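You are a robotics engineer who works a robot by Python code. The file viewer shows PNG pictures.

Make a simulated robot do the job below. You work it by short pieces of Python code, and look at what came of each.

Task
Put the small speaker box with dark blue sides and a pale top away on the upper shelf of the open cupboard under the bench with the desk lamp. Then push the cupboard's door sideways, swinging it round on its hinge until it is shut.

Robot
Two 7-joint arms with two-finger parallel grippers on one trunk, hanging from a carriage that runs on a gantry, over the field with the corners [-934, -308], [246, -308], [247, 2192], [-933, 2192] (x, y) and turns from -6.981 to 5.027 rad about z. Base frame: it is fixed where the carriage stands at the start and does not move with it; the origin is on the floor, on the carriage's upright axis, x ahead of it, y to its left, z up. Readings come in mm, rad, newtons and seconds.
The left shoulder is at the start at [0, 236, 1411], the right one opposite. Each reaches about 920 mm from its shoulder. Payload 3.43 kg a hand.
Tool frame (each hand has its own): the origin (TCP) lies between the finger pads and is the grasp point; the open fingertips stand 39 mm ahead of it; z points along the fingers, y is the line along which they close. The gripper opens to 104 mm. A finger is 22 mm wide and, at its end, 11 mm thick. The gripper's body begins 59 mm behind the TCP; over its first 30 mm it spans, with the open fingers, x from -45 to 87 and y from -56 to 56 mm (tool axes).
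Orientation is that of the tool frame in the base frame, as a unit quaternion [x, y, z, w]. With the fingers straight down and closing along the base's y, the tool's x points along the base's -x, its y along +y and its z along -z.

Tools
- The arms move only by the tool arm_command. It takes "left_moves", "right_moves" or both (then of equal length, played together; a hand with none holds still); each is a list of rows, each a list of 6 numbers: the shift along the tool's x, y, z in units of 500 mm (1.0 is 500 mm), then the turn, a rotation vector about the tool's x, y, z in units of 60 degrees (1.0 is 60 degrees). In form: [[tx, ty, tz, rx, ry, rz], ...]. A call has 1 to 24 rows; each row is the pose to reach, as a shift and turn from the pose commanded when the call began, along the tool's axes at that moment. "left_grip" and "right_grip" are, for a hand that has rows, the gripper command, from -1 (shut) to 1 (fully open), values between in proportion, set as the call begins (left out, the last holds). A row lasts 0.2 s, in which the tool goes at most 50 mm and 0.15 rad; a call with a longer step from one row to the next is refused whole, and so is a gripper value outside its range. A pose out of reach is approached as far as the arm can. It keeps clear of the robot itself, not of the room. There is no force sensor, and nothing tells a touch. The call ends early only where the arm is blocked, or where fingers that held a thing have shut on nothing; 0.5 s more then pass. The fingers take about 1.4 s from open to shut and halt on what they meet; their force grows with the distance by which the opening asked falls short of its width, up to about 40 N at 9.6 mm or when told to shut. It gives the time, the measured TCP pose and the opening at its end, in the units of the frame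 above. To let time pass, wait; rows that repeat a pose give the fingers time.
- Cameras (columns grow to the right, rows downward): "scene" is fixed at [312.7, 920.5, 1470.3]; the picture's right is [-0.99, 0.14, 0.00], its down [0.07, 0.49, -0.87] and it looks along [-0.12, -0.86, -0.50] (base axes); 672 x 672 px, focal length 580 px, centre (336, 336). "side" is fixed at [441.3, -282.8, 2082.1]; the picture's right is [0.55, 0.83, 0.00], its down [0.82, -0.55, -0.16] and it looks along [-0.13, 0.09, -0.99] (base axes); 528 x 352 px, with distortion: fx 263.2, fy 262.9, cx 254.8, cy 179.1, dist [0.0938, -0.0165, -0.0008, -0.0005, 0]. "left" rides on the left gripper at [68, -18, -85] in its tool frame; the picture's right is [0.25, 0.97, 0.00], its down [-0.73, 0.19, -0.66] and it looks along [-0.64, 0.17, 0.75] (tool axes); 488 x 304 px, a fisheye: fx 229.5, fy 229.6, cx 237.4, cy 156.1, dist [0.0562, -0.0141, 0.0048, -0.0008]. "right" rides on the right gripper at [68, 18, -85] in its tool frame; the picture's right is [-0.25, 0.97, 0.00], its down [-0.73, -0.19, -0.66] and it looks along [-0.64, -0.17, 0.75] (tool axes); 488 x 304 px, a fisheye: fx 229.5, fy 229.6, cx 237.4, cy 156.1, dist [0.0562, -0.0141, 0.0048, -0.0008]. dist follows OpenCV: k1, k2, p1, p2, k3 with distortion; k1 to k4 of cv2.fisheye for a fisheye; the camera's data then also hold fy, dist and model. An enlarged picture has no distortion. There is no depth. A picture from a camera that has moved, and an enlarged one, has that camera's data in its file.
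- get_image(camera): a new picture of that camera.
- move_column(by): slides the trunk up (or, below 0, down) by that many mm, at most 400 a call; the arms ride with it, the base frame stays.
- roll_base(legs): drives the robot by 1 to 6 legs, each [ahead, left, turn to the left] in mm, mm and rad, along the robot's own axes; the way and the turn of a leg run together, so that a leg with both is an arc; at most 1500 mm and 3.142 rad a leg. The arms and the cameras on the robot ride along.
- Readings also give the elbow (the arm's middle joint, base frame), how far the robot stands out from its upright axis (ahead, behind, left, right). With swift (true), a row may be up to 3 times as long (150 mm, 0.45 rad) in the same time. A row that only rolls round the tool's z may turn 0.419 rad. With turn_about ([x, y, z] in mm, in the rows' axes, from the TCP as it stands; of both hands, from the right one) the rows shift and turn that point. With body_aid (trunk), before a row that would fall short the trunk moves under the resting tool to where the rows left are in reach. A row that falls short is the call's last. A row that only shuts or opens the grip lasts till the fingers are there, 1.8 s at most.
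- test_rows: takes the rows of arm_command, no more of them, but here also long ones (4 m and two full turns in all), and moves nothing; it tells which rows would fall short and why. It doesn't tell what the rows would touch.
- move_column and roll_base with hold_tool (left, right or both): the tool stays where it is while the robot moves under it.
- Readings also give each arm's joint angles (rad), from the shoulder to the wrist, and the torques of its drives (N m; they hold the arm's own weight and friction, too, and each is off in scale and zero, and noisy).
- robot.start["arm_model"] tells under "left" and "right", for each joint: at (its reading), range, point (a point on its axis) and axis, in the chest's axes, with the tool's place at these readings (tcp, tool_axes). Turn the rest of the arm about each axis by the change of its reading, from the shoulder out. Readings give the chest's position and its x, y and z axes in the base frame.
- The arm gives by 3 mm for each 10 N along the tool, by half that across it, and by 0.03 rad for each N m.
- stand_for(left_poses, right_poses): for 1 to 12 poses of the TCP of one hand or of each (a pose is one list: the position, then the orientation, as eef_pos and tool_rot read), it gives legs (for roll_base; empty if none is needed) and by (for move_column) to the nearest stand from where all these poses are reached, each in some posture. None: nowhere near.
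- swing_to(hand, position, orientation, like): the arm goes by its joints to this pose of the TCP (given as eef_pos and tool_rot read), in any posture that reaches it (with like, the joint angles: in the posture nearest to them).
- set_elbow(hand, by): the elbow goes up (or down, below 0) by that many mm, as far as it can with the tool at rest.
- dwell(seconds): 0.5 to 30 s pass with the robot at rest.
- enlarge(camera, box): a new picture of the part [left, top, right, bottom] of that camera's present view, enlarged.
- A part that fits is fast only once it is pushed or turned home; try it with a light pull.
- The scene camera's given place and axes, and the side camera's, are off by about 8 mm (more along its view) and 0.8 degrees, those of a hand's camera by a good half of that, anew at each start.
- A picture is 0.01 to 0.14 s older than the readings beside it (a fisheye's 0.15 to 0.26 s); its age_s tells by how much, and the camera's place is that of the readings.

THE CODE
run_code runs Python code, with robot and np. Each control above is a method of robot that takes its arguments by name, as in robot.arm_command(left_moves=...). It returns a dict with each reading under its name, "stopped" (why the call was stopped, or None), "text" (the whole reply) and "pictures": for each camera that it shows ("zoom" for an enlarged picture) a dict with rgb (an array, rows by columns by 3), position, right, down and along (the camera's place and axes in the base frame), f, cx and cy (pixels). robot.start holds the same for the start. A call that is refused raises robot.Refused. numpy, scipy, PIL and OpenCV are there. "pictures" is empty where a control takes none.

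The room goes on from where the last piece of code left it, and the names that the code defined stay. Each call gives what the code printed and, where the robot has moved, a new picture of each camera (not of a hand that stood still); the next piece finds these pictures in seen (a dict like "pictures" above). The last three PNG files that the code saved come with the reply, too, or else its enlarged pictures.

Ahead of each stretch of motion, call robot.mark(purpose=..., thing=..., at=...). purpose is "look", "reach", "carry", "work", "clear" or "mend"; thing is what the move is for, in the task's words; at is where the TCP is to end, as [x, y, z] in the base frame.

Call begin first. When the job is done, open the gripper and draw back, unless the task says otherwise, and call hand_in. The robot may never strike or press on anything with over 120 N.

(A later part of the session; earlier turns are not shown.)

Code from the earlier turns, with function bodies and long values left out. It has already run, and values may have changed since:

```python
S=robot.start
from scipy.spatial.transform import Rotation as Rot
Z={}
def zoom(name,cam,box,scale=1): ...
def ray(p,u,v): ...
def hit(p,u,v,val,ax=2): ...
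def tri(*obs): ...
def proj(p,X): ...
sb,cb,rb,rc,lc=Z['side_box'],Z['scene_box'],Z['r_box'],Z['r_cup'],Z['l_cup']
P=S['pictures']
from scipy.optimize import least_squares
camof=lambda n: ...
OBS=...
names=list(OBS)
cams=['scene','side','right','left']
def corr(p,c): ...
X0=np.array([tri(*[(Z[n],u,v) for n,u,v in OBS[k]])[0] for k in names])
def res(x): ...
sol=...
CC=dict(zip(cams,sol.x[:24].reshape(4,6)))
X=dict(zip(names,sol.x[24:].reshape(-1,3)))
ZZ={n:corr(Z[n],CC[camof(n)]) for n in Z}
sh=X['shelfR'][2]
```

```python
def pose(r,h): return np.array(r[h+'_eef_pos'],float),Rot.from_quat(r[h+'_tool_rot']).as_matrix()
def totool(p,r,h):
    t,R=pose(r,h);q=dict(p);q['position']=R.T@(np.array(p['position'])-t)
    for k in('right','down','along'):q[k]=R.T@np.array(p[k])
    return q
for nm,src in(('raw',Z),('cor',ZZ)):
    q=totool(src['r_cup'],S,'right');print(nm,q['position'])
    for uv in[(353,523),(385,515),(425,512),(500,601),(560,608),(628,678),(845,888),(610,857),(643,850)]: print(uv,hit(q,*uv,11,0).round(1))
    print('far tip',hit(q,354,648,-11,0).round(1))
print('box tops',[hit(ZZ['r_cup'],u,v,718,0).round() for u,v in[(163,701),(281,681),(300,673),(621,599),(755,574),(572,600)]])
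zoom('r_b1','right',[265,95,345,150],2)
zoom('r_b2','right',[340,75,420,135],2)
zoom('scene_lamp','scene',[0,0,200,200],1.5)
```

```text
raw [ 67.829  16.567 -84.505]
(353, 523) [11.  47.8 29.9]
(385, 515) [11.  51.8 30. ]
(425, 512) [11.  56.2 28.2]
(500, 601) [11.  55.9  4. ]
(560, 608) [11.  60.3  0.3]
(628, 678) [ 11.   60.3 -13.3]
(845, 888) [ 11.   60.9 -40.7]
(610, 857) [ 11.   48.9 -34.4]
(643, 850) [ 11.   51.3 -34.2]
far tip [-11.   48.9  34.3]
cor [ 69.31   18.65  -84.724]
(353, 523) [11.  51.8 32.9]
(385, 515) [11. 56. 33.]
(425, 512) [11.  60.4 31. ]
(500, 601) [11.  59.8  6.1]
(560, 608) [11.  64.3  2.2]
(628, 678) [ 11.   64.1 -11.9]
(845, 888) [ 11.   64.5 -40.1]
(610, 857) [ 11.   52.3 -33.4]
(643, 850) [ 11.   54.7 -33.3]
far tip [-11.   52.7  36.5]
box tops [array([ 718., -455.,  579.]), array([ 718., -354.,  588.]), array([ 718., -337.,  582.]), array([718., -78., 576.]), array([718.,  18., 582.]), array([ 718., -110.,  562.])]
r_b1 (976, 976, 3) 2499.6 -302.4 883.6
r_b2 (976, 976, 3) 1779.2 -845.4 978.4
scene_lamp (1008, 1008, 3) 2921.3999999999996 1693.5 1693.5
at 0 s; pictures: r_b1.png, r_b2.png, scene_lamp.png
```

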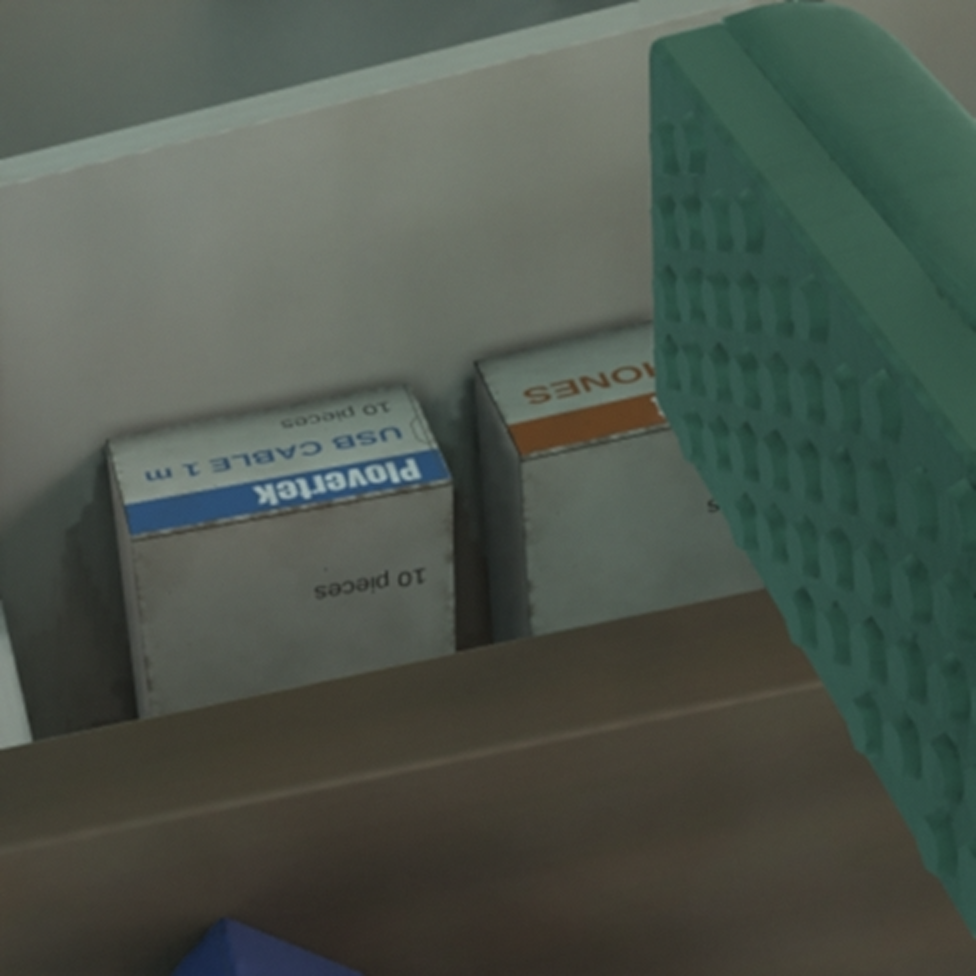

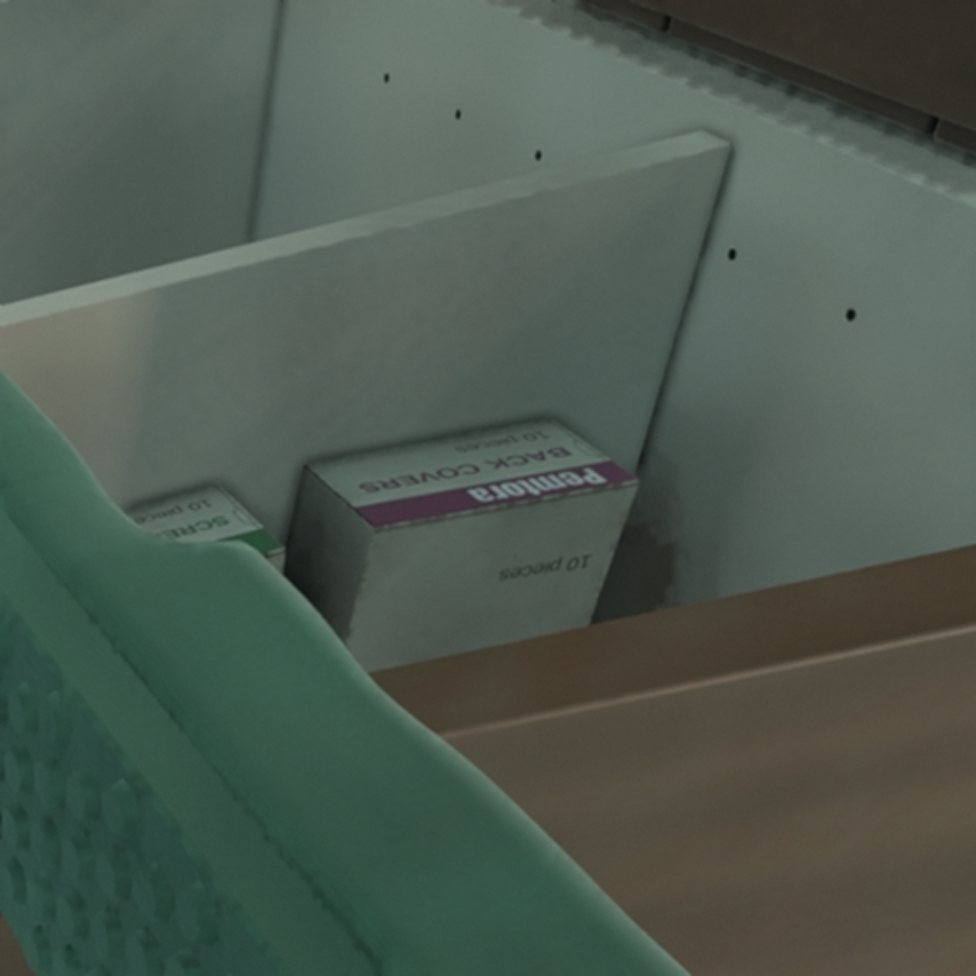

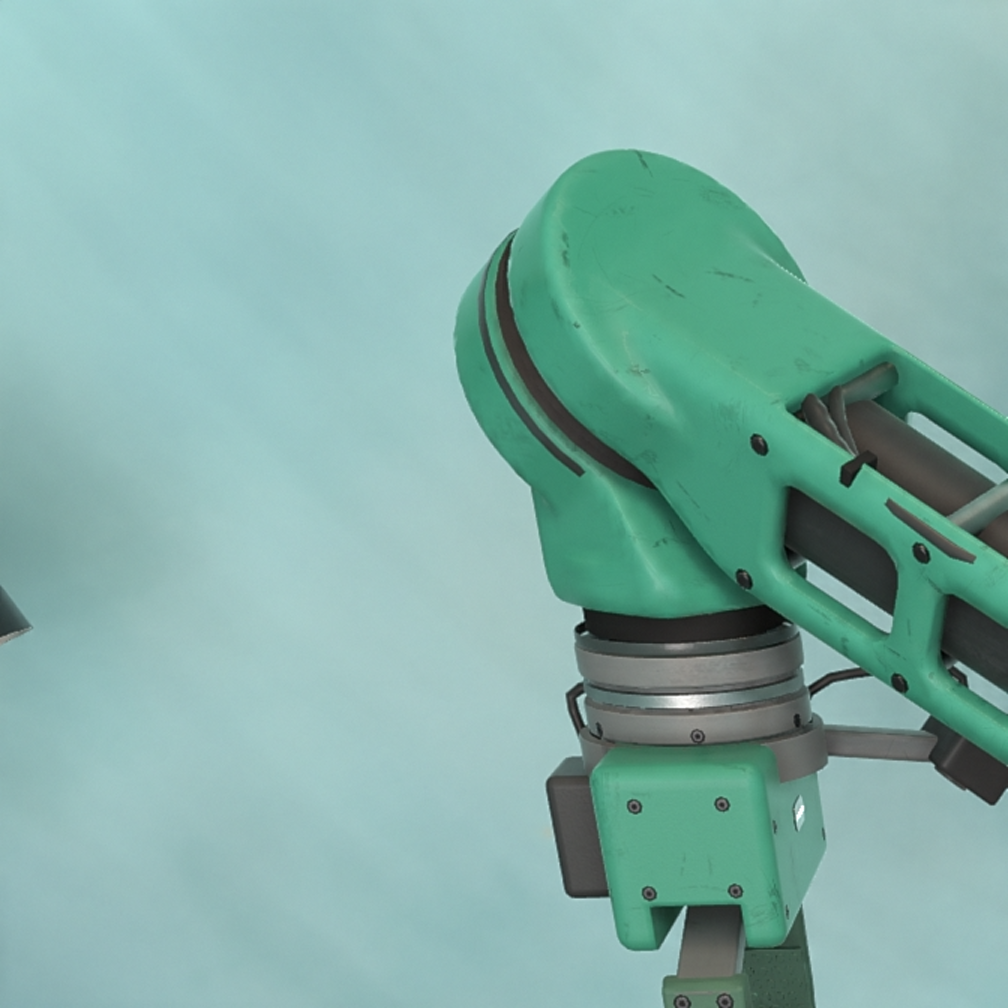

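```python
ZZ={n:corr(Z[n],CC[camof(n)]) for n in Z}
w=np.array(S['left_eef_pos'])+[0,0,214.5];p=ZZ['scene_lamp']
for uv in[(625,149),(455,340),(540,185),(740,205),(800,275),(1005,790),(548,790)]:
    o,d=ray(p,*uv);print(uv,np.linalg.norm(np.cross(w-o,d)).round(),(hit(p,*uv,-11,1)-w).round())
print('shelf boxes',[hit(ZZ['r_b1'],u,v,sh).round() for u,v in[(108,440),(405,387),(476,363),(652,324),(0,187),(650,34)]],[hit(ZZ['r_b2'],u,v,sh).round() for u,v in[(130,510),(216,486),(306,466),(553,417),(731,145),(0,327)]])
AM=S['arm_model']
def fk(h,q,chest=np.array([0,0,1411.]),psi=0):
    m=AM[h];R=np.eye(3);t=np.zeros(3);pts=[]
    for i in range(7):
        p=np.array(m['point'][i]);a=np.array(m['axis'][i]);pts.append(R@p+t)
        Ri=Rot.from_rotvec(a/np.linalg.norm(a)*(q[i]-m['at'][i])).as_matrix()
        t=t+R@(p-Ri@p);R=R@Ri
    pts.append(R@np.array(m['tcp'])+t)
    C=Rot.from_euler('z',psi).as_matrix()
    return np.array(pts)@C.T+chest,C@R@np.array(m['tool_axes']).T
def ik(h,p,R,q0,chest,psi=0,wq=3):
    lo,hi=np.array(AM[h]['range']).T
    def f(q):
        P_,R_=fk(h,q,chest,psi)
        return np.r_[P_[-1]-p,200*Rot.from_matrix(R_@R.T).as_rotvec(),wq*(q-q0)]
    s=least_squares(f,np.clip(q0,lo+1e-3,hi-1e-3),bounds=(lo,hi))
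    return s.x,np.linalg.norm(s.fun[:6])
RD=np.diag([-1.,1,-1])
def ori(yaw,tilt,roll=0): # tilt>0: fingers swing toward the yaw heading
    return Rot.from_euler('z',yaw,degrees=True).as_matrix()@Rot.from_euler('y',-tilt,degrees=True).as_matrix()@RD@Rot.from_euler('z',roll,degrees=True).as_matrix()
from scipy.spatial.transform import Slerp
def torows(p0,R0,poses): return [list(R0.T@(np.array(p)-p0)/500)+list(Rot.from_matrix(R0.T@R).as_rotvec()/(np.pi/3)) for p,R in poses]
Rg=ori(47.9,-40);Rp=ori(90,-40);print(Rg,Rp)
bc=(X['A']+X['B']+X['C']+X['D'])/4;u=np.array([np.cos(np.radians(47.9)),np.sin(np.radians(47.9)),0])
pg=bc+14*u;pg[2]=946;pp=np.array([655,-250,567.])
q=lambda R:list(Rot.from_matrix(R).as_quat())
print(robot.stand_for(right_poses=[list(pg)+q(Rg)])['text'])
print(robot.stand_for(right_poses=[list(pp)+q(Rp)])['text'])
print(robot.stand_for(right_poses=[list(pg)+q(Rg),list(pp)+q(Rp)])['text'])
p0,R0=pose(S,'right')
print(robot.test_rows(right_moves=torows(p0,R0,[(pg+[-200,0,60],Rg)])))
```

```text
(625, 149) 49.0 [-3.  0. 49.]
(455, 340) 49.0 [50.  0.  2.]
(540, 185) 45.0 [20.  0. 40.]
(740, 205) 47.0 [-32.   0.  35.]
(800, 275) 48.0 [-45.   0.  18.]
(1005, 790) 149.0 [ -86.    0. -124.]
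(548, 790) 124.0 [  47.    0. -120.]
shelf boxes [array([ 716., -453.,  523.]), array([ 722., -356.,  523.]), array([ 718., -333.,  523.]), array([ 719., -277.,  523.]), array([ 618., -472.,  523.]), array([ 620., -277.,  523.])] [array([ 717., -150.,  523.]), array([ 715., -115.,  523.]), array([715., -79., 523.]), array([718.,  20., 523.]), array([616.,  59., 523.]), array([ 617., -210.,  523.])]
[[-0.514 -0.742 -0.431]
 [-0.568  0.67  -0.477]
 [ 0.643  0.    -0.766]] [[-0.    -1.    -0.   ]
 [-0.766  0.    -0.643]
 [ 0.643  0.    -0.766]]
legs: [[243.1, -75.0, 0.0]]
by: -100.0
legs: [[243.2, 75.0, 0.0]]
by: -300.0
legs: [[243.2, 150.0, 0.0]]
by: -300.0
{'stopped': None, 'text': 'every row is in reach', 'every row is in reach': '', 'pictures': {}}
at 0 s; pictures: scene, side
```

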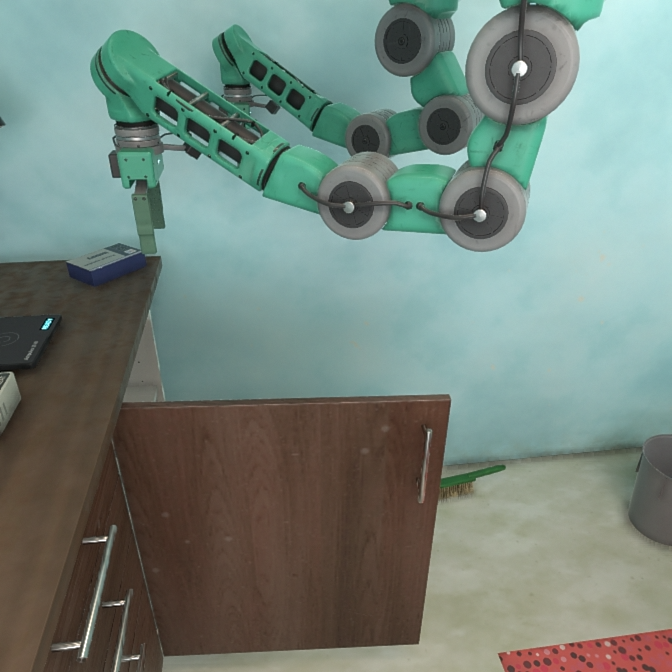

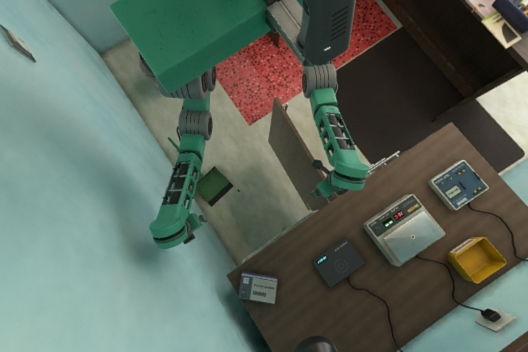

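```python
def interp(keys,step=40,rstep=0.12):
    out=[]
    for (p0,R0),(p1,R1) in zip(keys[:-1],keys[1:]):
        p0=np.array(p0,float);p1=np.array(p1,float)
        rv=Rot.from_matrix(R0.T@R1).as_rotvec()
        n=int(max(1,np.ceil(np.linalg.norm(p1-p0)/step),np.ceil(np.linalg.norm(rv)/rstep)))
        out+=[(p0+(p1-p0)*k/n,R0@Rot.from_rotvec(rv*k/n).as_matrix()) for k in range(1,n+1)]
    return out
def sim(h,q0,keys,chest,psi):
    qq=np.array(q0)
    for k in keys:
        P_,R_=fk(h,qq,chest,psi);e=0
        for p,R in interp([(P_[-1],Rot.from_matrix(R_).as_matrix()),k]):
            qq,e1=ik(h,p,R,qq,chest,psi);e=max(e,e1)
        P_,_=fk(h,qq,chest,psi)
        print(np.round(k[0]),'err %.1f'%e,qq.round(2),'J3',P_[2].round(),'J4',P_[3].round(),'W',P_[5].round())
    return qq
psi=np.radians(35);ch=np.array([45,-70,1411.])
Rg=ori(47.9,-35);Rp=ori(90,-35)
pg=bc+12*u;pg[2]=947
print(fk('right',S['right_joint angles'],ch,psi)[0].round(),fk('left',S['left_joint angles'],ch,psi)[0].round())
qq=sim('right',S['right_joint angles'],[(pg+[0,0,55],Rg),(pg,Rg),(pg+[0,0,35],Rg),([455,-300,960],Rp),([455,-280,870],Rp)],ch,psi)
ch2=ch+[0,0,-260]
qq=sim('right',qq,[([655,-280,583],Rp),([655,-280,568],Rp),([655,-280,625],Rp),([455,-280,625],Rp),([440,-330,860],Rp)],ch2,psi)
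ch3=ch+[0,0,-130]
H=np.array([590,72.])
def doorpose(phi,r=350,z=820):
    s=(phi-175)/95;R=ori(-65+50*s,40+15*s);a=np.radians(phi)
    tip=np.r_[H+r*np.array([np.cos(a),np.sin(a)])+18*np.array([np.sin(a),-np.cos(a)]),z]
    return tip-39*R[:,2],R
ql=sim('left',S['left_joint angles'],[doorpose(p) for p in(168,175,200,225,250,270)],ch3,psi)
```

```text
[[ 180. -263. 1514.]
 [ 180. -263. 1411.]
 [  91. -258. 1276.]
 [ 251. -267. 1232.]
 [ 375. -274. 1256.]
 [ 600. -287. 1377.]
 [ 601. -287. 1307.]
 [ 601. -287. 1163.]] [[ -90.  123. 1514.]
 [ -90.  123. 1411.]
 [ -70.  126. 1251.]
 [  94.  148. 1241.]
 [ 217.  164. 1264.]
 [ 441.  194. 1385.]
 [ 441.  194. 1315.]
 [ 441.  194. 1170.]]
[ 678. -428. 1002.] err 0.0 [0.74 0.29 0.88 0.37 1.72 2.4  1.2 ] J3 [ 226. -269. 1256.] J4 [ 388. -290. 1227.] W [ 760. -337. 1178.]
[ 678. -428.  947.] err 0.0 [0.74 0.37 0.68 0.39 1.84 2.24 1.36] J3 [ 238. -271. 1260.] J4 [ 395. -291. 1211.] W [ 760. -337. 1123.]
[ 678. -428.  982.] err 0.0 [0.74 0.31 0.81 0.37 1.76 2.34 1.26] J3 [ 229. -269. 1257.] J4 [ 390. -290. 1221.] W [ 760. -337. 1158.]
[ 455 -300  960] err 0.0 [ 0.31 -1.11  1.23  1.42  1.82  2.14  1.1 ] J3 [  42. -307. 1339.] J4 [  97. -289. 1183.] W [ 455. -177. 1136.]
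[ 455 -280  870] err 0.0 [ 0.24 -0.9   1.04  1.23  1.93  1.97  1.34] J3 [  62. -309. 1311.] J4 [ 117. -288. 1156.] W [ 455. -157. 1046.]
[ 655 -280  583] err 0.0 [ 0.39 -0.01  0.71  0.61  1.99  1.79  1.34] J3 [ 179. -264.  989.] J4 [ 309. -235.  890.] W [ 655. -157.  759.]
[ 655 -280  568] err 0.0 [0.39 0.03 0.66 0.58 2.   1.75 1.38] J3 [ 185. -262.  989.] J4 [ 314. -233.  889.] W [ 655. -157.  744.]
[ 655 -280  625] err 0.0 [ 0.39 -0.1   0.84  0.68  1.93  1.91  1.23] J3 [ 164. -267.  990.] J4 [ 298. -237.  896.] W [ 655. -157.  801.]
[ 455 -280  625] err 0.0 [ 0.24 -0.92  1.04  1.29  1.9   2.02  1.29] J3 [  60. -310. 1053.] J4 [ 114. -289.  897.] W [ 455. -157.  801.]
[ 440 -330  860] err 0.1 [ 0.4  -1.15  1.23  1.88  1.34  2.69  0.37] J3 [  36. -294. 1085.] J4 [  86. -284.  927.] W [ 440. -207. 1036.]
[242. 185. 850.] err 4.1 [-0.03 -0.09 -0.23  2.16  2.86  2.49  0.6 ] J3 [-103.  115. 1120.] J4 [-115.  107.  955.] W [ 197.  311. 1020.]
[232. 143. 850.] err 22.2 [-0.13 -0.16 -0.23  2.25  2.86  2.45  0.76] J3 [-114.  111. 1121.] J4 [-138.   99.  958.] W [ 192.  271. 1029.]
[238. -10. 848.] err 55.3 [-0.92 -0.38 -0.23  2.45  2.86  1.58  2.13] J3 [-147.  141. 1131.] J4 [-206.  160.  976.] W [ 150.   48. 1041.]
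[ 307. -145.  846.] err 10.0 [-1.2  -0.16 -0.23  2.16  2.86  1.11  2.77] J3 [-112.  138. 1122.] J4 [-135.  153.  958.] W [178. -57. 994.]
[ 426. -238.  844.] err 19.2 [-1.24  0.27 -0.23  1.68  2.78  1.    3.  ] J3 [ -55.   98. 1125.] J4 [-20.  72. 965.] W [ 287. -149.  985.]
[ 541. -270.  842.] err 53.1 [-1.16  0.64 -0.23  1.18  2.86  0.83  3.  ] J3 [  -8.   73. 1151.] J4 [  77.   21. 1018.] W [ 398. -177.  988.]
at 0 s; pictures: none, as the robot has not moved
```

```python
robot.mark(purpose='reach',thing='small speaker box',at=[601,-287,1163])
r=robot.roll_base(legs=[[23.8,-79.9,0.609]])
print(r['text'])
```

```text
time_s: 2.2
left_eef_pos: [441.0, 198.7, 1170.4]
left_tool_rot: [-0.303, 0.953, 0.0, 0.0]
left_finger_gap: 104.0
left_joint angles: [-0.478, 0.126, 1.159, 0.775, 1.848, 2.861, 2.325]
left_joint torques: [-0.33, 17.48, 16.88, 7.72, -0.17, 0.0, 0.0]
left_elbow: [95.6, 154.7, 1239.9]
right_eef_pos: [603.6, -282.0, 1162.2]
right_tool_rot: [-0.303, 0.953, -0.001, 0.002]
right_finger_gap: 104.1
right_joint angles: [0.667, -0.583, 1.66, 0.986, 1.847, 2.861, 1.18]
right_joint torques: [-0.48, 10.09, 16.96, 8.25, 0.25, 0.05, 0.21]
right_elbow: [257.1, -264.6, 1237.2]
trunk travel left (down, up): [-424.0, 216.0]
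robot x, y, heading: [45.9, -69.2, 0.616]
stands out: [539.0, 159.0, 331.0, 563.0]
chest position: [45.9, -67.2, 1410.3]
chest axes: [[0.8165, 0.5774, -0.0001], [-0.5774, 0.8165, 0.0], [0.0001, 0.0001, 1.0]]
at 2 s; pictures: scene, right, left, side
```

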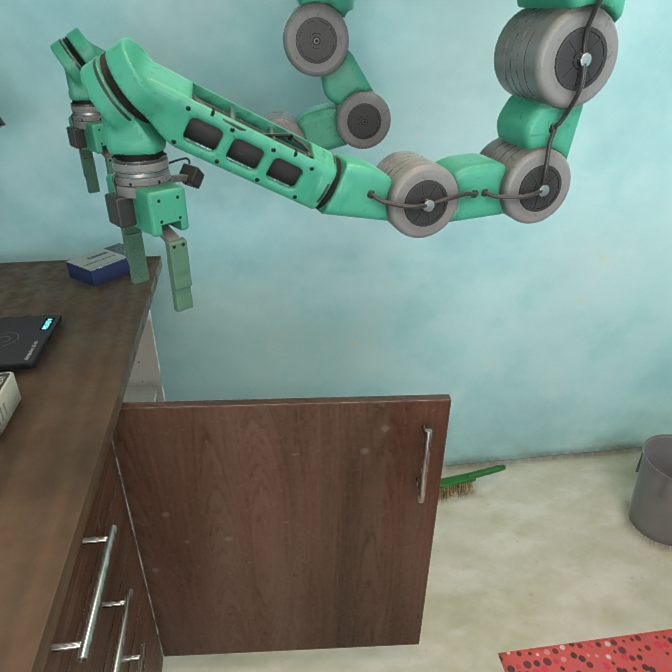

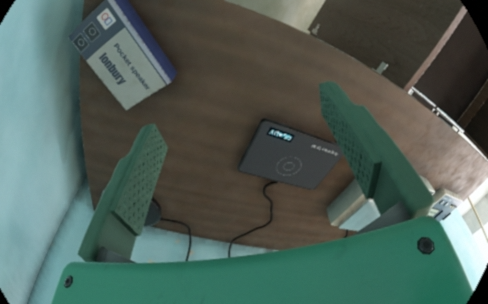

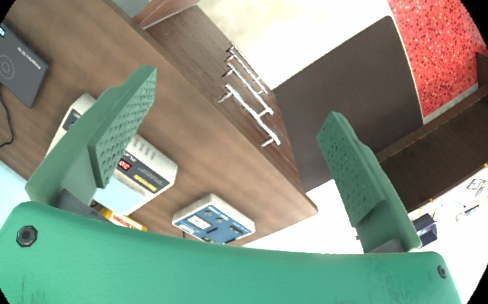

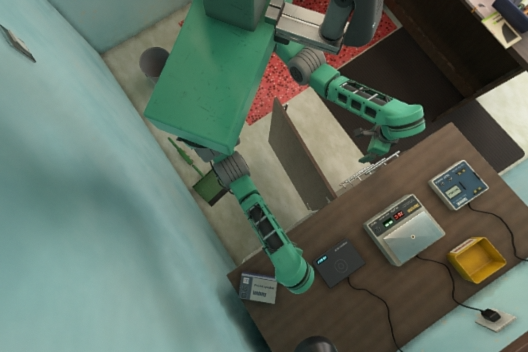

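```python
p=zoom('r_box2','right',[60,0,190,120],2)
pc=corr(p,CC['right'])
for k in('A','B','C','D','Bb','o1','o2','bench'): print(k,proj(pc,X[k]).round())
p=zoom('r_ch2','right',[235,10,420,195],2)
pc=corr(p,CC['right'])
for k in('chc','rd1','rd2','doorHi'): print(k,proj(pc,X[k]).round())
p=zoom('l_h2','left',[110,0,230,60],2)
```

```text
r_box2 (976, 976, 3) 1059.0 1198.6 1099.8
A [[435. 141.]]
B [[877. 741.]]
C [[644. 873.]]
D [[172. 383.]]
Bb [[903. 694.]]
o1 [[362. 389.]]
o2 [[291. 446.]]
bench [[ 183. -153.]]
r_ch2 (976, 976, 3) 837.2 9.6 786.0
chc [[199. 823.]]
rd1 [[131. 680.]]
rd2 [[205. 735.]]
doorHi [[296. 265.]]
l_h2 (976, 976, 3) 1428.2 1024.2 1429.6
at 2 s; pictures: r_box2.png, r_ch2.png, l_h2.png
```

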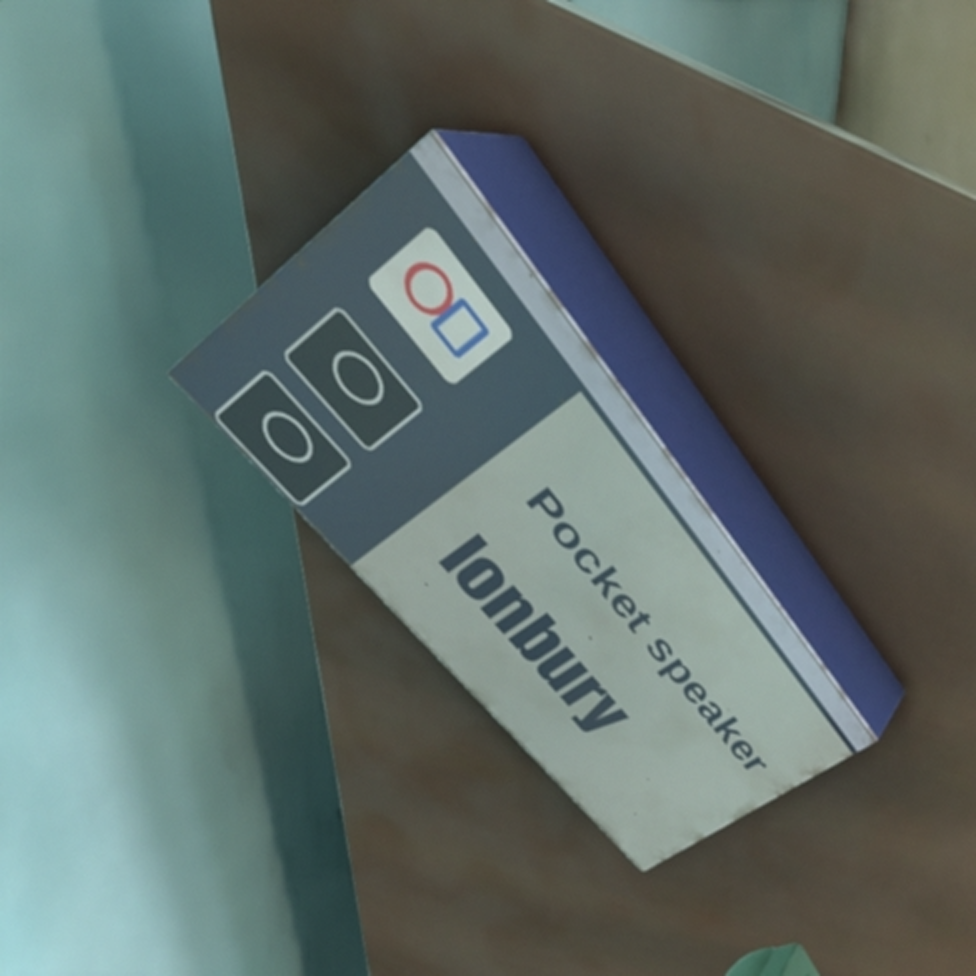

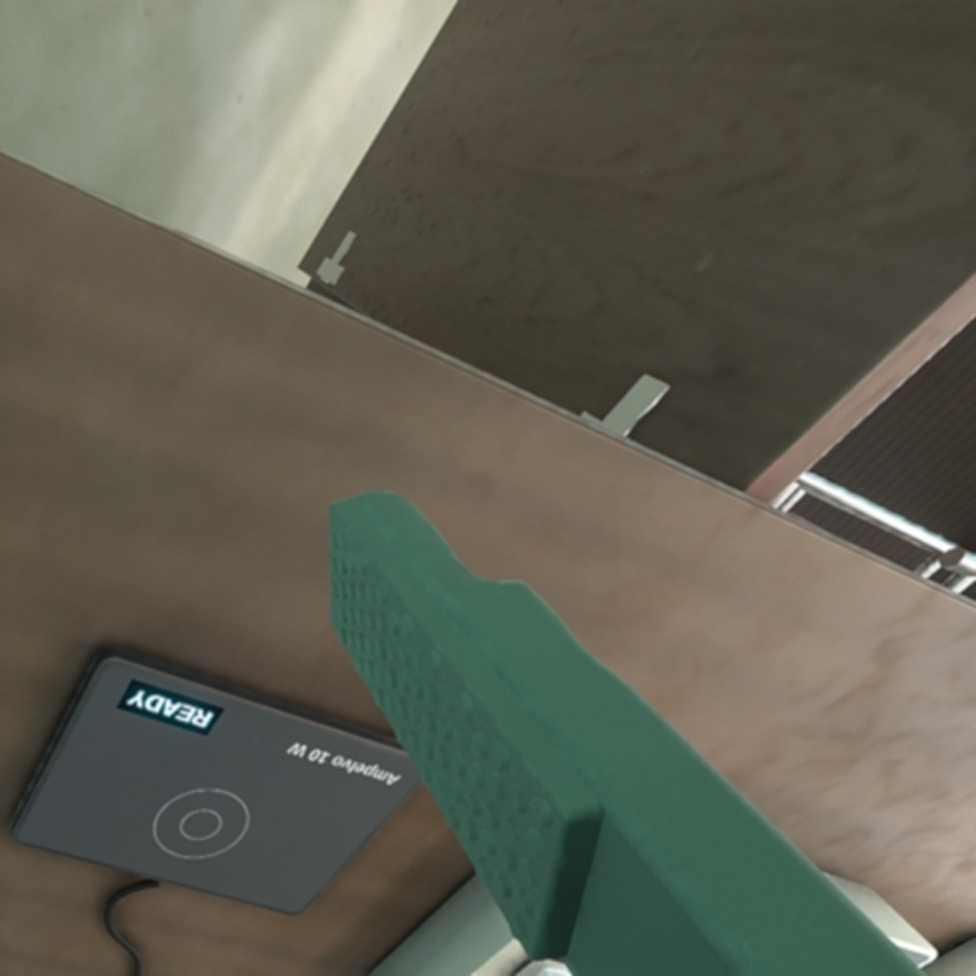

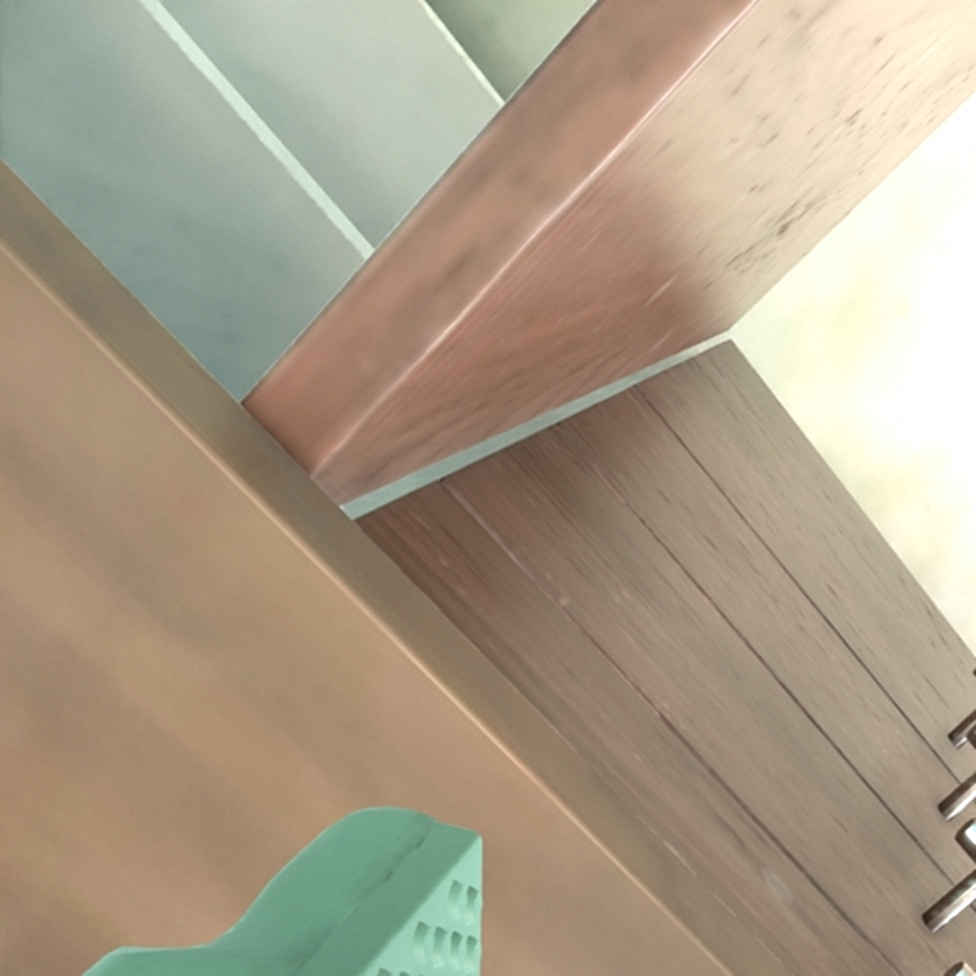

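```python
g=np.mgrid[700:1000:6,-600:-150:6,1050:1450:6].reshape(3,-1).T.astype(float)
a=proj(ZZ['side_lamp'],g);b=proj(ZZ['scene_0'],g)
lamp=g[(np.hypot(a[:,0]-506,a[:,1]-712)<126)&((b[:,0]<0)|((b[:,0]<7)&(abs(b[:,1]-122)<6)))]
def bez(pts,t):
    pts=[np.array(p,float) for p in pts]
    while len(pts)>1: pts=[a+(b-a)*t for a,b in zip(pts[:-1],pts[1:])]
    return pts[0]
def slerp(R0,R1,t): return R0@Rot.from_rotvec(Rot.from_matrix(R0.T@R1).as_rotvec()*t).as_matrix()
ease=lambda t:0.5*t+0.5*(3*t*t-2*t**3)
def curve(p0,R0,ctrl,R1,n,rf=lambda s:s): return [(bez([p0]+list(ctrl),ease(k/n)),slerp(R0,R1,rf(ease(k/n)))) for k in range(1,n+1)]
def steps(p0,R0,path):
    L=[(p0,R0)]+path
    return max(np.linalg.norm(a[0]-b[0]) for a,b in zip(L,L[1:])),max(Rot.from_matrix(a[1].T@b[1]).magnitude() for a,b in zip(L,L[1:]))
p0,R0=pose(r,'right')
pg=bc+11*u+[-.5,-.5,0];pg[2]=947
pre=pg+[0,0,47]
path=curve(p0,R0,[[630,-385,1040],pre],Rg,9)
print(steps(p0,R0,path))
for p,R in path+[(pg,Rg)]:
    w=p-214.5*R[:,2];d=np.linalg.norm(lamp-w,axis=1);print(p.round(),w.round(),d.min().round()-50,lamp[d.argmin()])
print(robot.test_rows(right_moves=torows(p0,R0,path+[(pg,Rg)]))['text'])
```

```text
(np.float64(34.78503834275422), 0.09018122229674845)
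[ 608. -297. 1145.] [ 614. -290. 1359.] 90.0 [ 742. -312. 1410.]
[ 613. -316. 1122.] [ 629. -301. 1335.] 82.0 [ 754. -318. 1374.]
[ 621. -338. 1096.] [ 648. -311. 1308.] 72.0 [ 760. -318. 1356.]
[ 630. -360. 1071.] [ 670. -321. 1278.] 61.0 [ 772. -324. 1320.]
[ 640. -380. 1048.] [ 692. -328. 1249.] 47.0 [ 784. -348. 1272.]
[ 651. -398. 1028.] [ 713. -334. 1223.] 36.0 [ 790. -354. 1254.]
[ 661. -412. 1012.] [ 732. -336. 1200.] 27.0 [ 802. -348. 1230.]
[ 670. -423. 1001.] [ 748. -338. 1182.] 19.0 [ 808. -354. 1212.]
[ 677. -429.  994.] [ 759. -338. 1170.] 14.0 [ 820. -348. 1188.]
[ 677. -429.  947.] [ 759. -338. 1123.] 31.0 [ 832. -360. 1152.]
every row is in reach
at 2 s; pictures: scene, side
```

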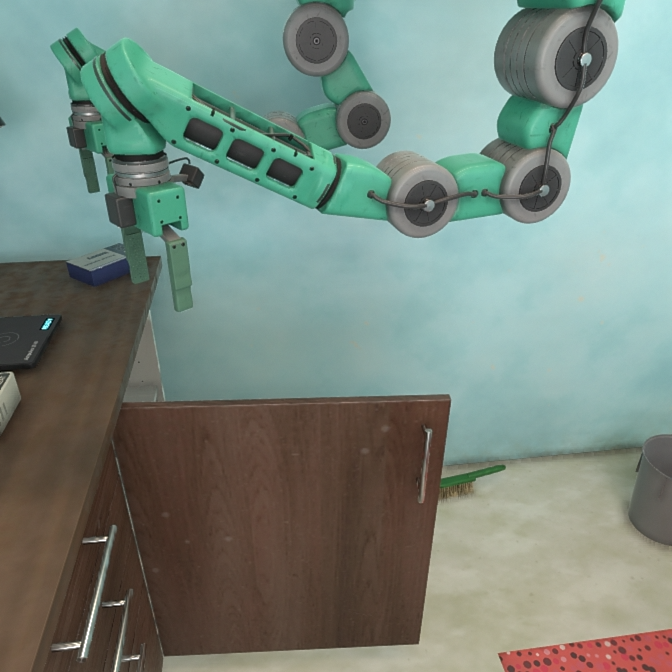

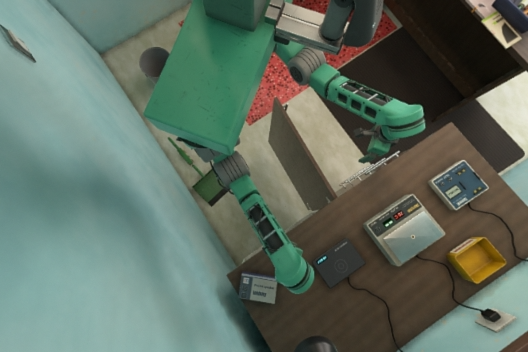

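```python
def show(r,h='right'):
    print('stopped',r['stopped'],'t',r['time_s'])
    t,R=pose(r,h);print(h,t,'gap',r[h+'_finger_gap'],'y',R[:,1],'z',R[:,2]);print(' q',r[h+'_joint angles'],'\n tau',r[h+'_joint torques'],'elbow',r[h+'_elbow'],'chest',r['chest position'])
    ex=[l for l in r['text'].split('\n') if not l.startswith(('left_','right_','time_s','trunk','robot x','stands','chest'))]
    if ex: print(ex)
pre=pg+[0,0,49];Rpre=ori(47.9,-29)
path=curve(p0,R0,[[630,-385,1040],pre],Rpre,8)
robot.mark(purpose='reach',thing='small speaker box',at=list(pg))
r=robot.arm_command(right_moves=torows(p0,R0,path),right_grip=1)
show(r);print(pre,Rpre[:,1],Rpre[:,2])
p=zoom('r_box3','right',[110,20,390,280],2);pc=corr(p,CC['right'])
for k in('A','B','C','D','o1','o2'): print(k,proj(pc,X[k]).round())
```

```text
stopped None t 4.2
right [ 677.3 -429.8  997.2] gap 104.1 y [-0.742  0.671  0.008] z [-0.33  -0.354 -0.875]
 q [0.778, 0.213, 0.895, 0.485, 1.819, 2.368, 1.183] 
 tau [-1.26, 18.58, 17.71, 8.42, -0.32, -0.21, 0.23] elbow [375.9, -295.0, 1212.5] chest [46.1, -67.2, 1410.3]
["right joints allow a turn about the tool's z of: [2.094, -4.363]"]
[ 676.758 -429.258  996.   ] [-0.742  0.67   0.   ] [-0.325 -0.36  -0.875]
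r_box3 (976, 976, 3) 627.8 431.0 514.6
A [[567.  57.]]
B [[668. 656.]]
C [[340. 709.]]
D [[189. 174.]]
o1 [[361. 222.]]
o2 [[261. 249.]]
at 4 s; pictures: scene, right, side, r_box3.png
```

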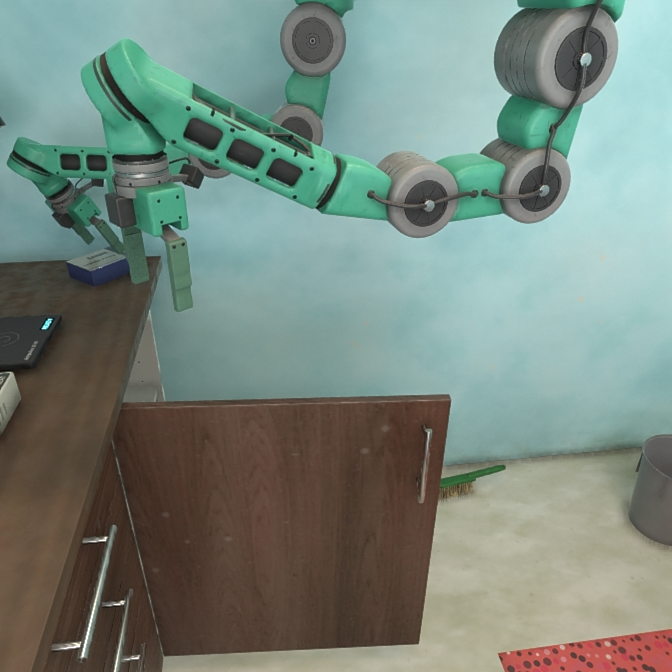

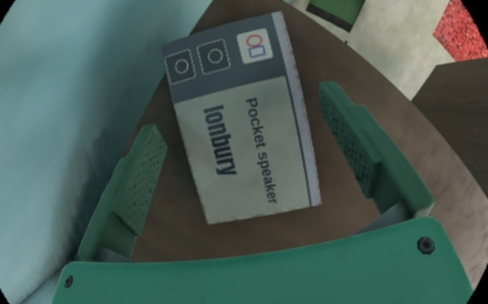

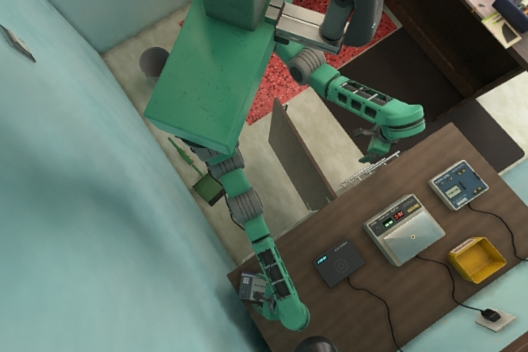

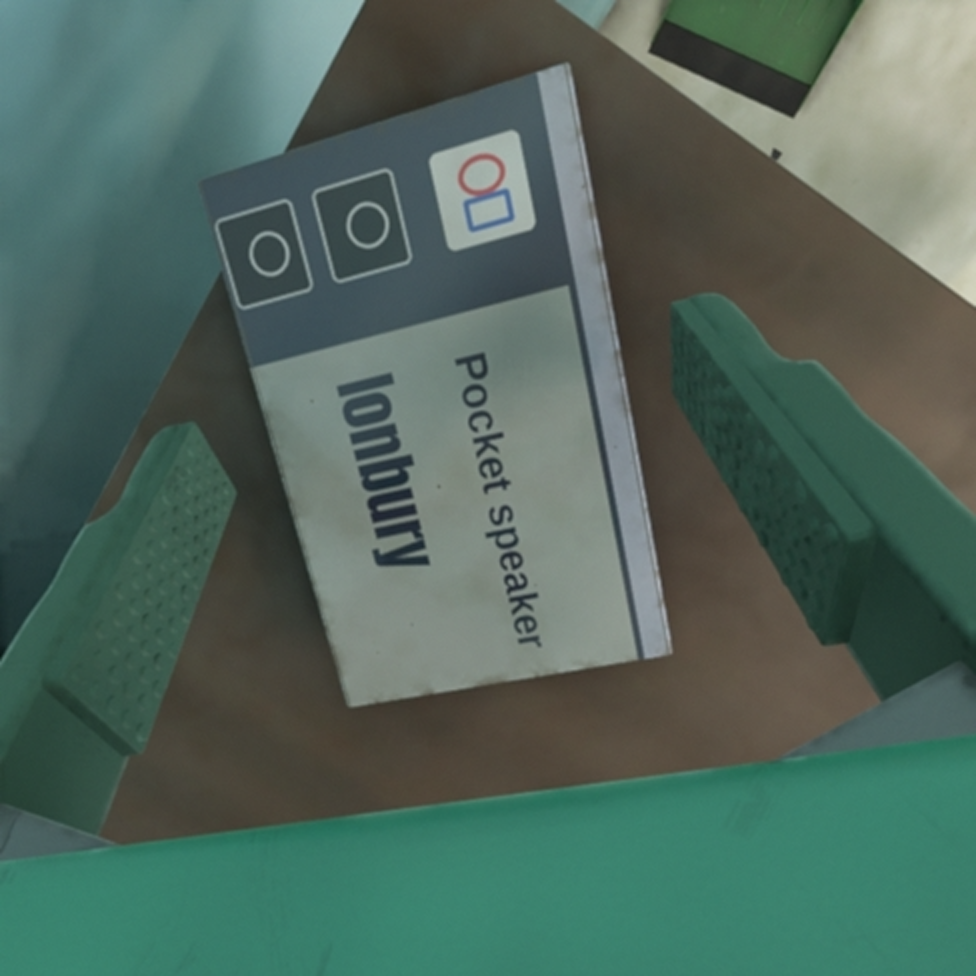

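```python
for k,uv in dict(A=(434,128),B=(878,740),C=(645,873),D=(168,374),Bb=(905,691),Ab=(524,135),o1=(358,377),o2=(287,436)).items(): OBS[k].append(('r_box2',)+uv)
for k,uv in dict(chc=(201,823),rd1=(133,679),rd2=(208,734),doorHi=(298,266)).items(): OBS[k].append(('r_ch2',)+uv)
for k,uv in dict(A=(569,62),B=(673,654),C=(348,708),D=(197,182),o1=(367,225),o2=(269,253),chip=(776,154),pan1=(796,117),pan2=(648,50)).items(): OBS[k].append(('r_box3',)+uv)
r3=r
def BA():
    global sol,CC,X,ZZ,names
    names=list(OBS)
    X0=np.array([X[k] if k in X else tri(*[(Z[n],u_,v_) for n,u_,v_ in OBS[k]])[0] for k in names])
    def res2(x):
        C=x[12:18];qt=totool(corr(Z['r_box3'],C),r3,'right')
        a=hit(qt,672,302,52,1);b=hit(qt,192,423,-52,1);c=hit(qt,673,394,52,1);d=hit(qt,238,492,-52,1);e=hit(qt,851,541,52,1);f=hit(qt,60,681,-52,1)
        return np.r_[res(x),(a-b)[[0,2]]/1.0,(c-d)[[0,2]]/1.5,(e-f)[[0,2]]/1.5,extra(dict(zip(names,x[24:].reshape(-1,3))))]
    sol=least_squares(res2,np.r_[sol.x[:24],X0.ravel()],x_scale=np.r_[[1,1,1,.001,.001,.001]*4,np.ones(X0.size)],loss='soft_l1',max_nfev=30)
    CC=dict(zip(cams,sol.x[:24].reshape(4,6)));X=dict(zip(names,sol.x[24:].reshape(-1,3)))
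    ZZ={n:corr(Z[n],CC[camof(n)]) for n in Z}
    print(sol.cost,np.abs(sol.fun).max())
    for c in cams: print(c,CC[c][:3],np.degrees(CC[c][3:]))
extra=lambda X:[]
BA()
for k in names: print(k,X[k].round(1))
for a,b in('AB','BC','CD','DA'): print(a,b,np.linalg.norm(X[a]-X[b]),np.degrees(np.arctan2(*(X[b]-X[a])[1::-1])))
t,R=pose(r,'right')
for k in 'ABCD': print(k,R.T@(X[k]-t))
qt=totool(ZZ['r_box3'],r,'right');print(hit(qt,672,302,52,1),hit(qt,192,423,-52,1),hit(qt,673,394,52,1),hit(qt,238,492,-52,1),hit(qt,851,541,52,1),hit(qt,60,681,-52,1))
```

```text
59.824743199690595 4.354456280780823
scene [-1.279  1.415  9.686] [-0.119  0.501 -0.431]
side [  0.02   -0.015 -10.688] [-0.149 -0.803  0.38 ]
right [-0.782 -6.058  2.904] [0.201 0.261 0.33 ]
left [-4.161 -0.103 13.509] [ 0.635 -0.05  -0.498]
A [ 583.5 -463.6  934.8]
B [ 683.5 -352.9  934.7]
C [ 753.4 -415.8  934.9]
D [ 654.  -527.   934.7]
Bb [ 683.9 -352.8  896.2]
Ab [ 583.4 -462.9  895.7]
o1 [ 638.8 -484.5  934.9]
o2 [ 658.3 -502.2  935.1]
bench [ 557.7 -529.2  895.7]
benchlow [ 557.5 -529.5  867.1]
cupBR [ 592.2 -518.9  182.7]
shelfR [ 617.1 -499.9  516.9]
shelfL [616.7  56.3 516.9]
chip [ 154.2 -288.6    3.8]
pan1 [ 100.5 -299.6    4.1]
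pan2 [ 142.8 -536.2    2.5]
doorTo [ -8.3 124.3 862.6]
doorTi [-10.8 109.6 862.4]
doorBi [-10.7 109.6 142.8]
doorHi [584.5  65.  134.7]
rug [-245.5   85.4    2.2]
chc [791.1 -99.8 912.1]
rd1 [ 719.5 -175.9  912.6]
rd2 [ 735.9 -126.7  912.6]
hole1 [ 655.3 -506.8  529. ]
hole2 [ 655.3 -506.8  593. ]
heat [745.7 107.  951.1]
A B 149.21878993788587 47.913702793316084
B C 94.00318590190196 -42.03637490537486
C D 149.12397319537234 -131.80517332297356
D A 94.73480969252162 138.02167710388665
A [46.601 46.399 97.511]
B [-84.045  46.481  25.415]
C [-83.713 -47.518  24.539]
D [ 46.727 -48.333  96.806]
[10.38  52.    41.933] [ 10.217 -52.     40.212] [-10.891  52.     41.957] [-11.624 -52.     42.051] [ 10.557  52.    -26.954] [  9.857 -52.    -26.59 ]
at 4 s; pictures: none, as the robot has not moved
```

```python
bc=(X['A']+X['B']+X['C']+X['D'])/4
pg=bc+14*u;pg[2]=944.5
print(pg)
p0,R0=pose(r,'right')
path=curve(p0,R0,[pg],Rg,4)
robot.mark(purpose='reach',thing='small speaker box',at=list(pg))
r=robot.arm_command(right_moves=torows(p0,R0,path))
show(r)
p=zoom('r_box4','right',[90,0,400,280],2);pc=corr(p,CC['right'])
for k in('A','B','C','D','o1','o2'): print(k,proj(pc,X[k]).round())
p=zoom('scene_g','scene',[30,180,160,310],1.5)
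```

```text
[ 677.98  -429.424  944.5  ]
stopped None t 5.4
right [ 676.2 -429.8  944. ] gap 104.1 y [-0.739  0.673 -0.009] z [-0.383 -0.431 -0.817]
 q [0.749, 0.347, 0.677, 0.408, 1.838, 2.227, 1.367] 
 tau [-0.68, 19.58, 17.4, 8.34, -0.38, -0.1, 0.15] elbow [393.9, -287.5, 1208.7] chest [46.7, -67.3, 1411.1]
["right joints allow a turn about the tool's z of: [1.745, -4.363]"]
r_box4 (976, 976, 3) 524.8 454.2 553.0
A [[590.  78.]]
B [[723. 797.]]
C [[324. 843.]]
D [[165. 228.]]
o1 [[351. 273.]]
o2 [[241. 307.]]
scene_g (1008, 1008, 3) 4494.450000000001 2372.7 1209.6
at 5 s; pictures: scene, right, side, r_box4.png, scene_g.png
```

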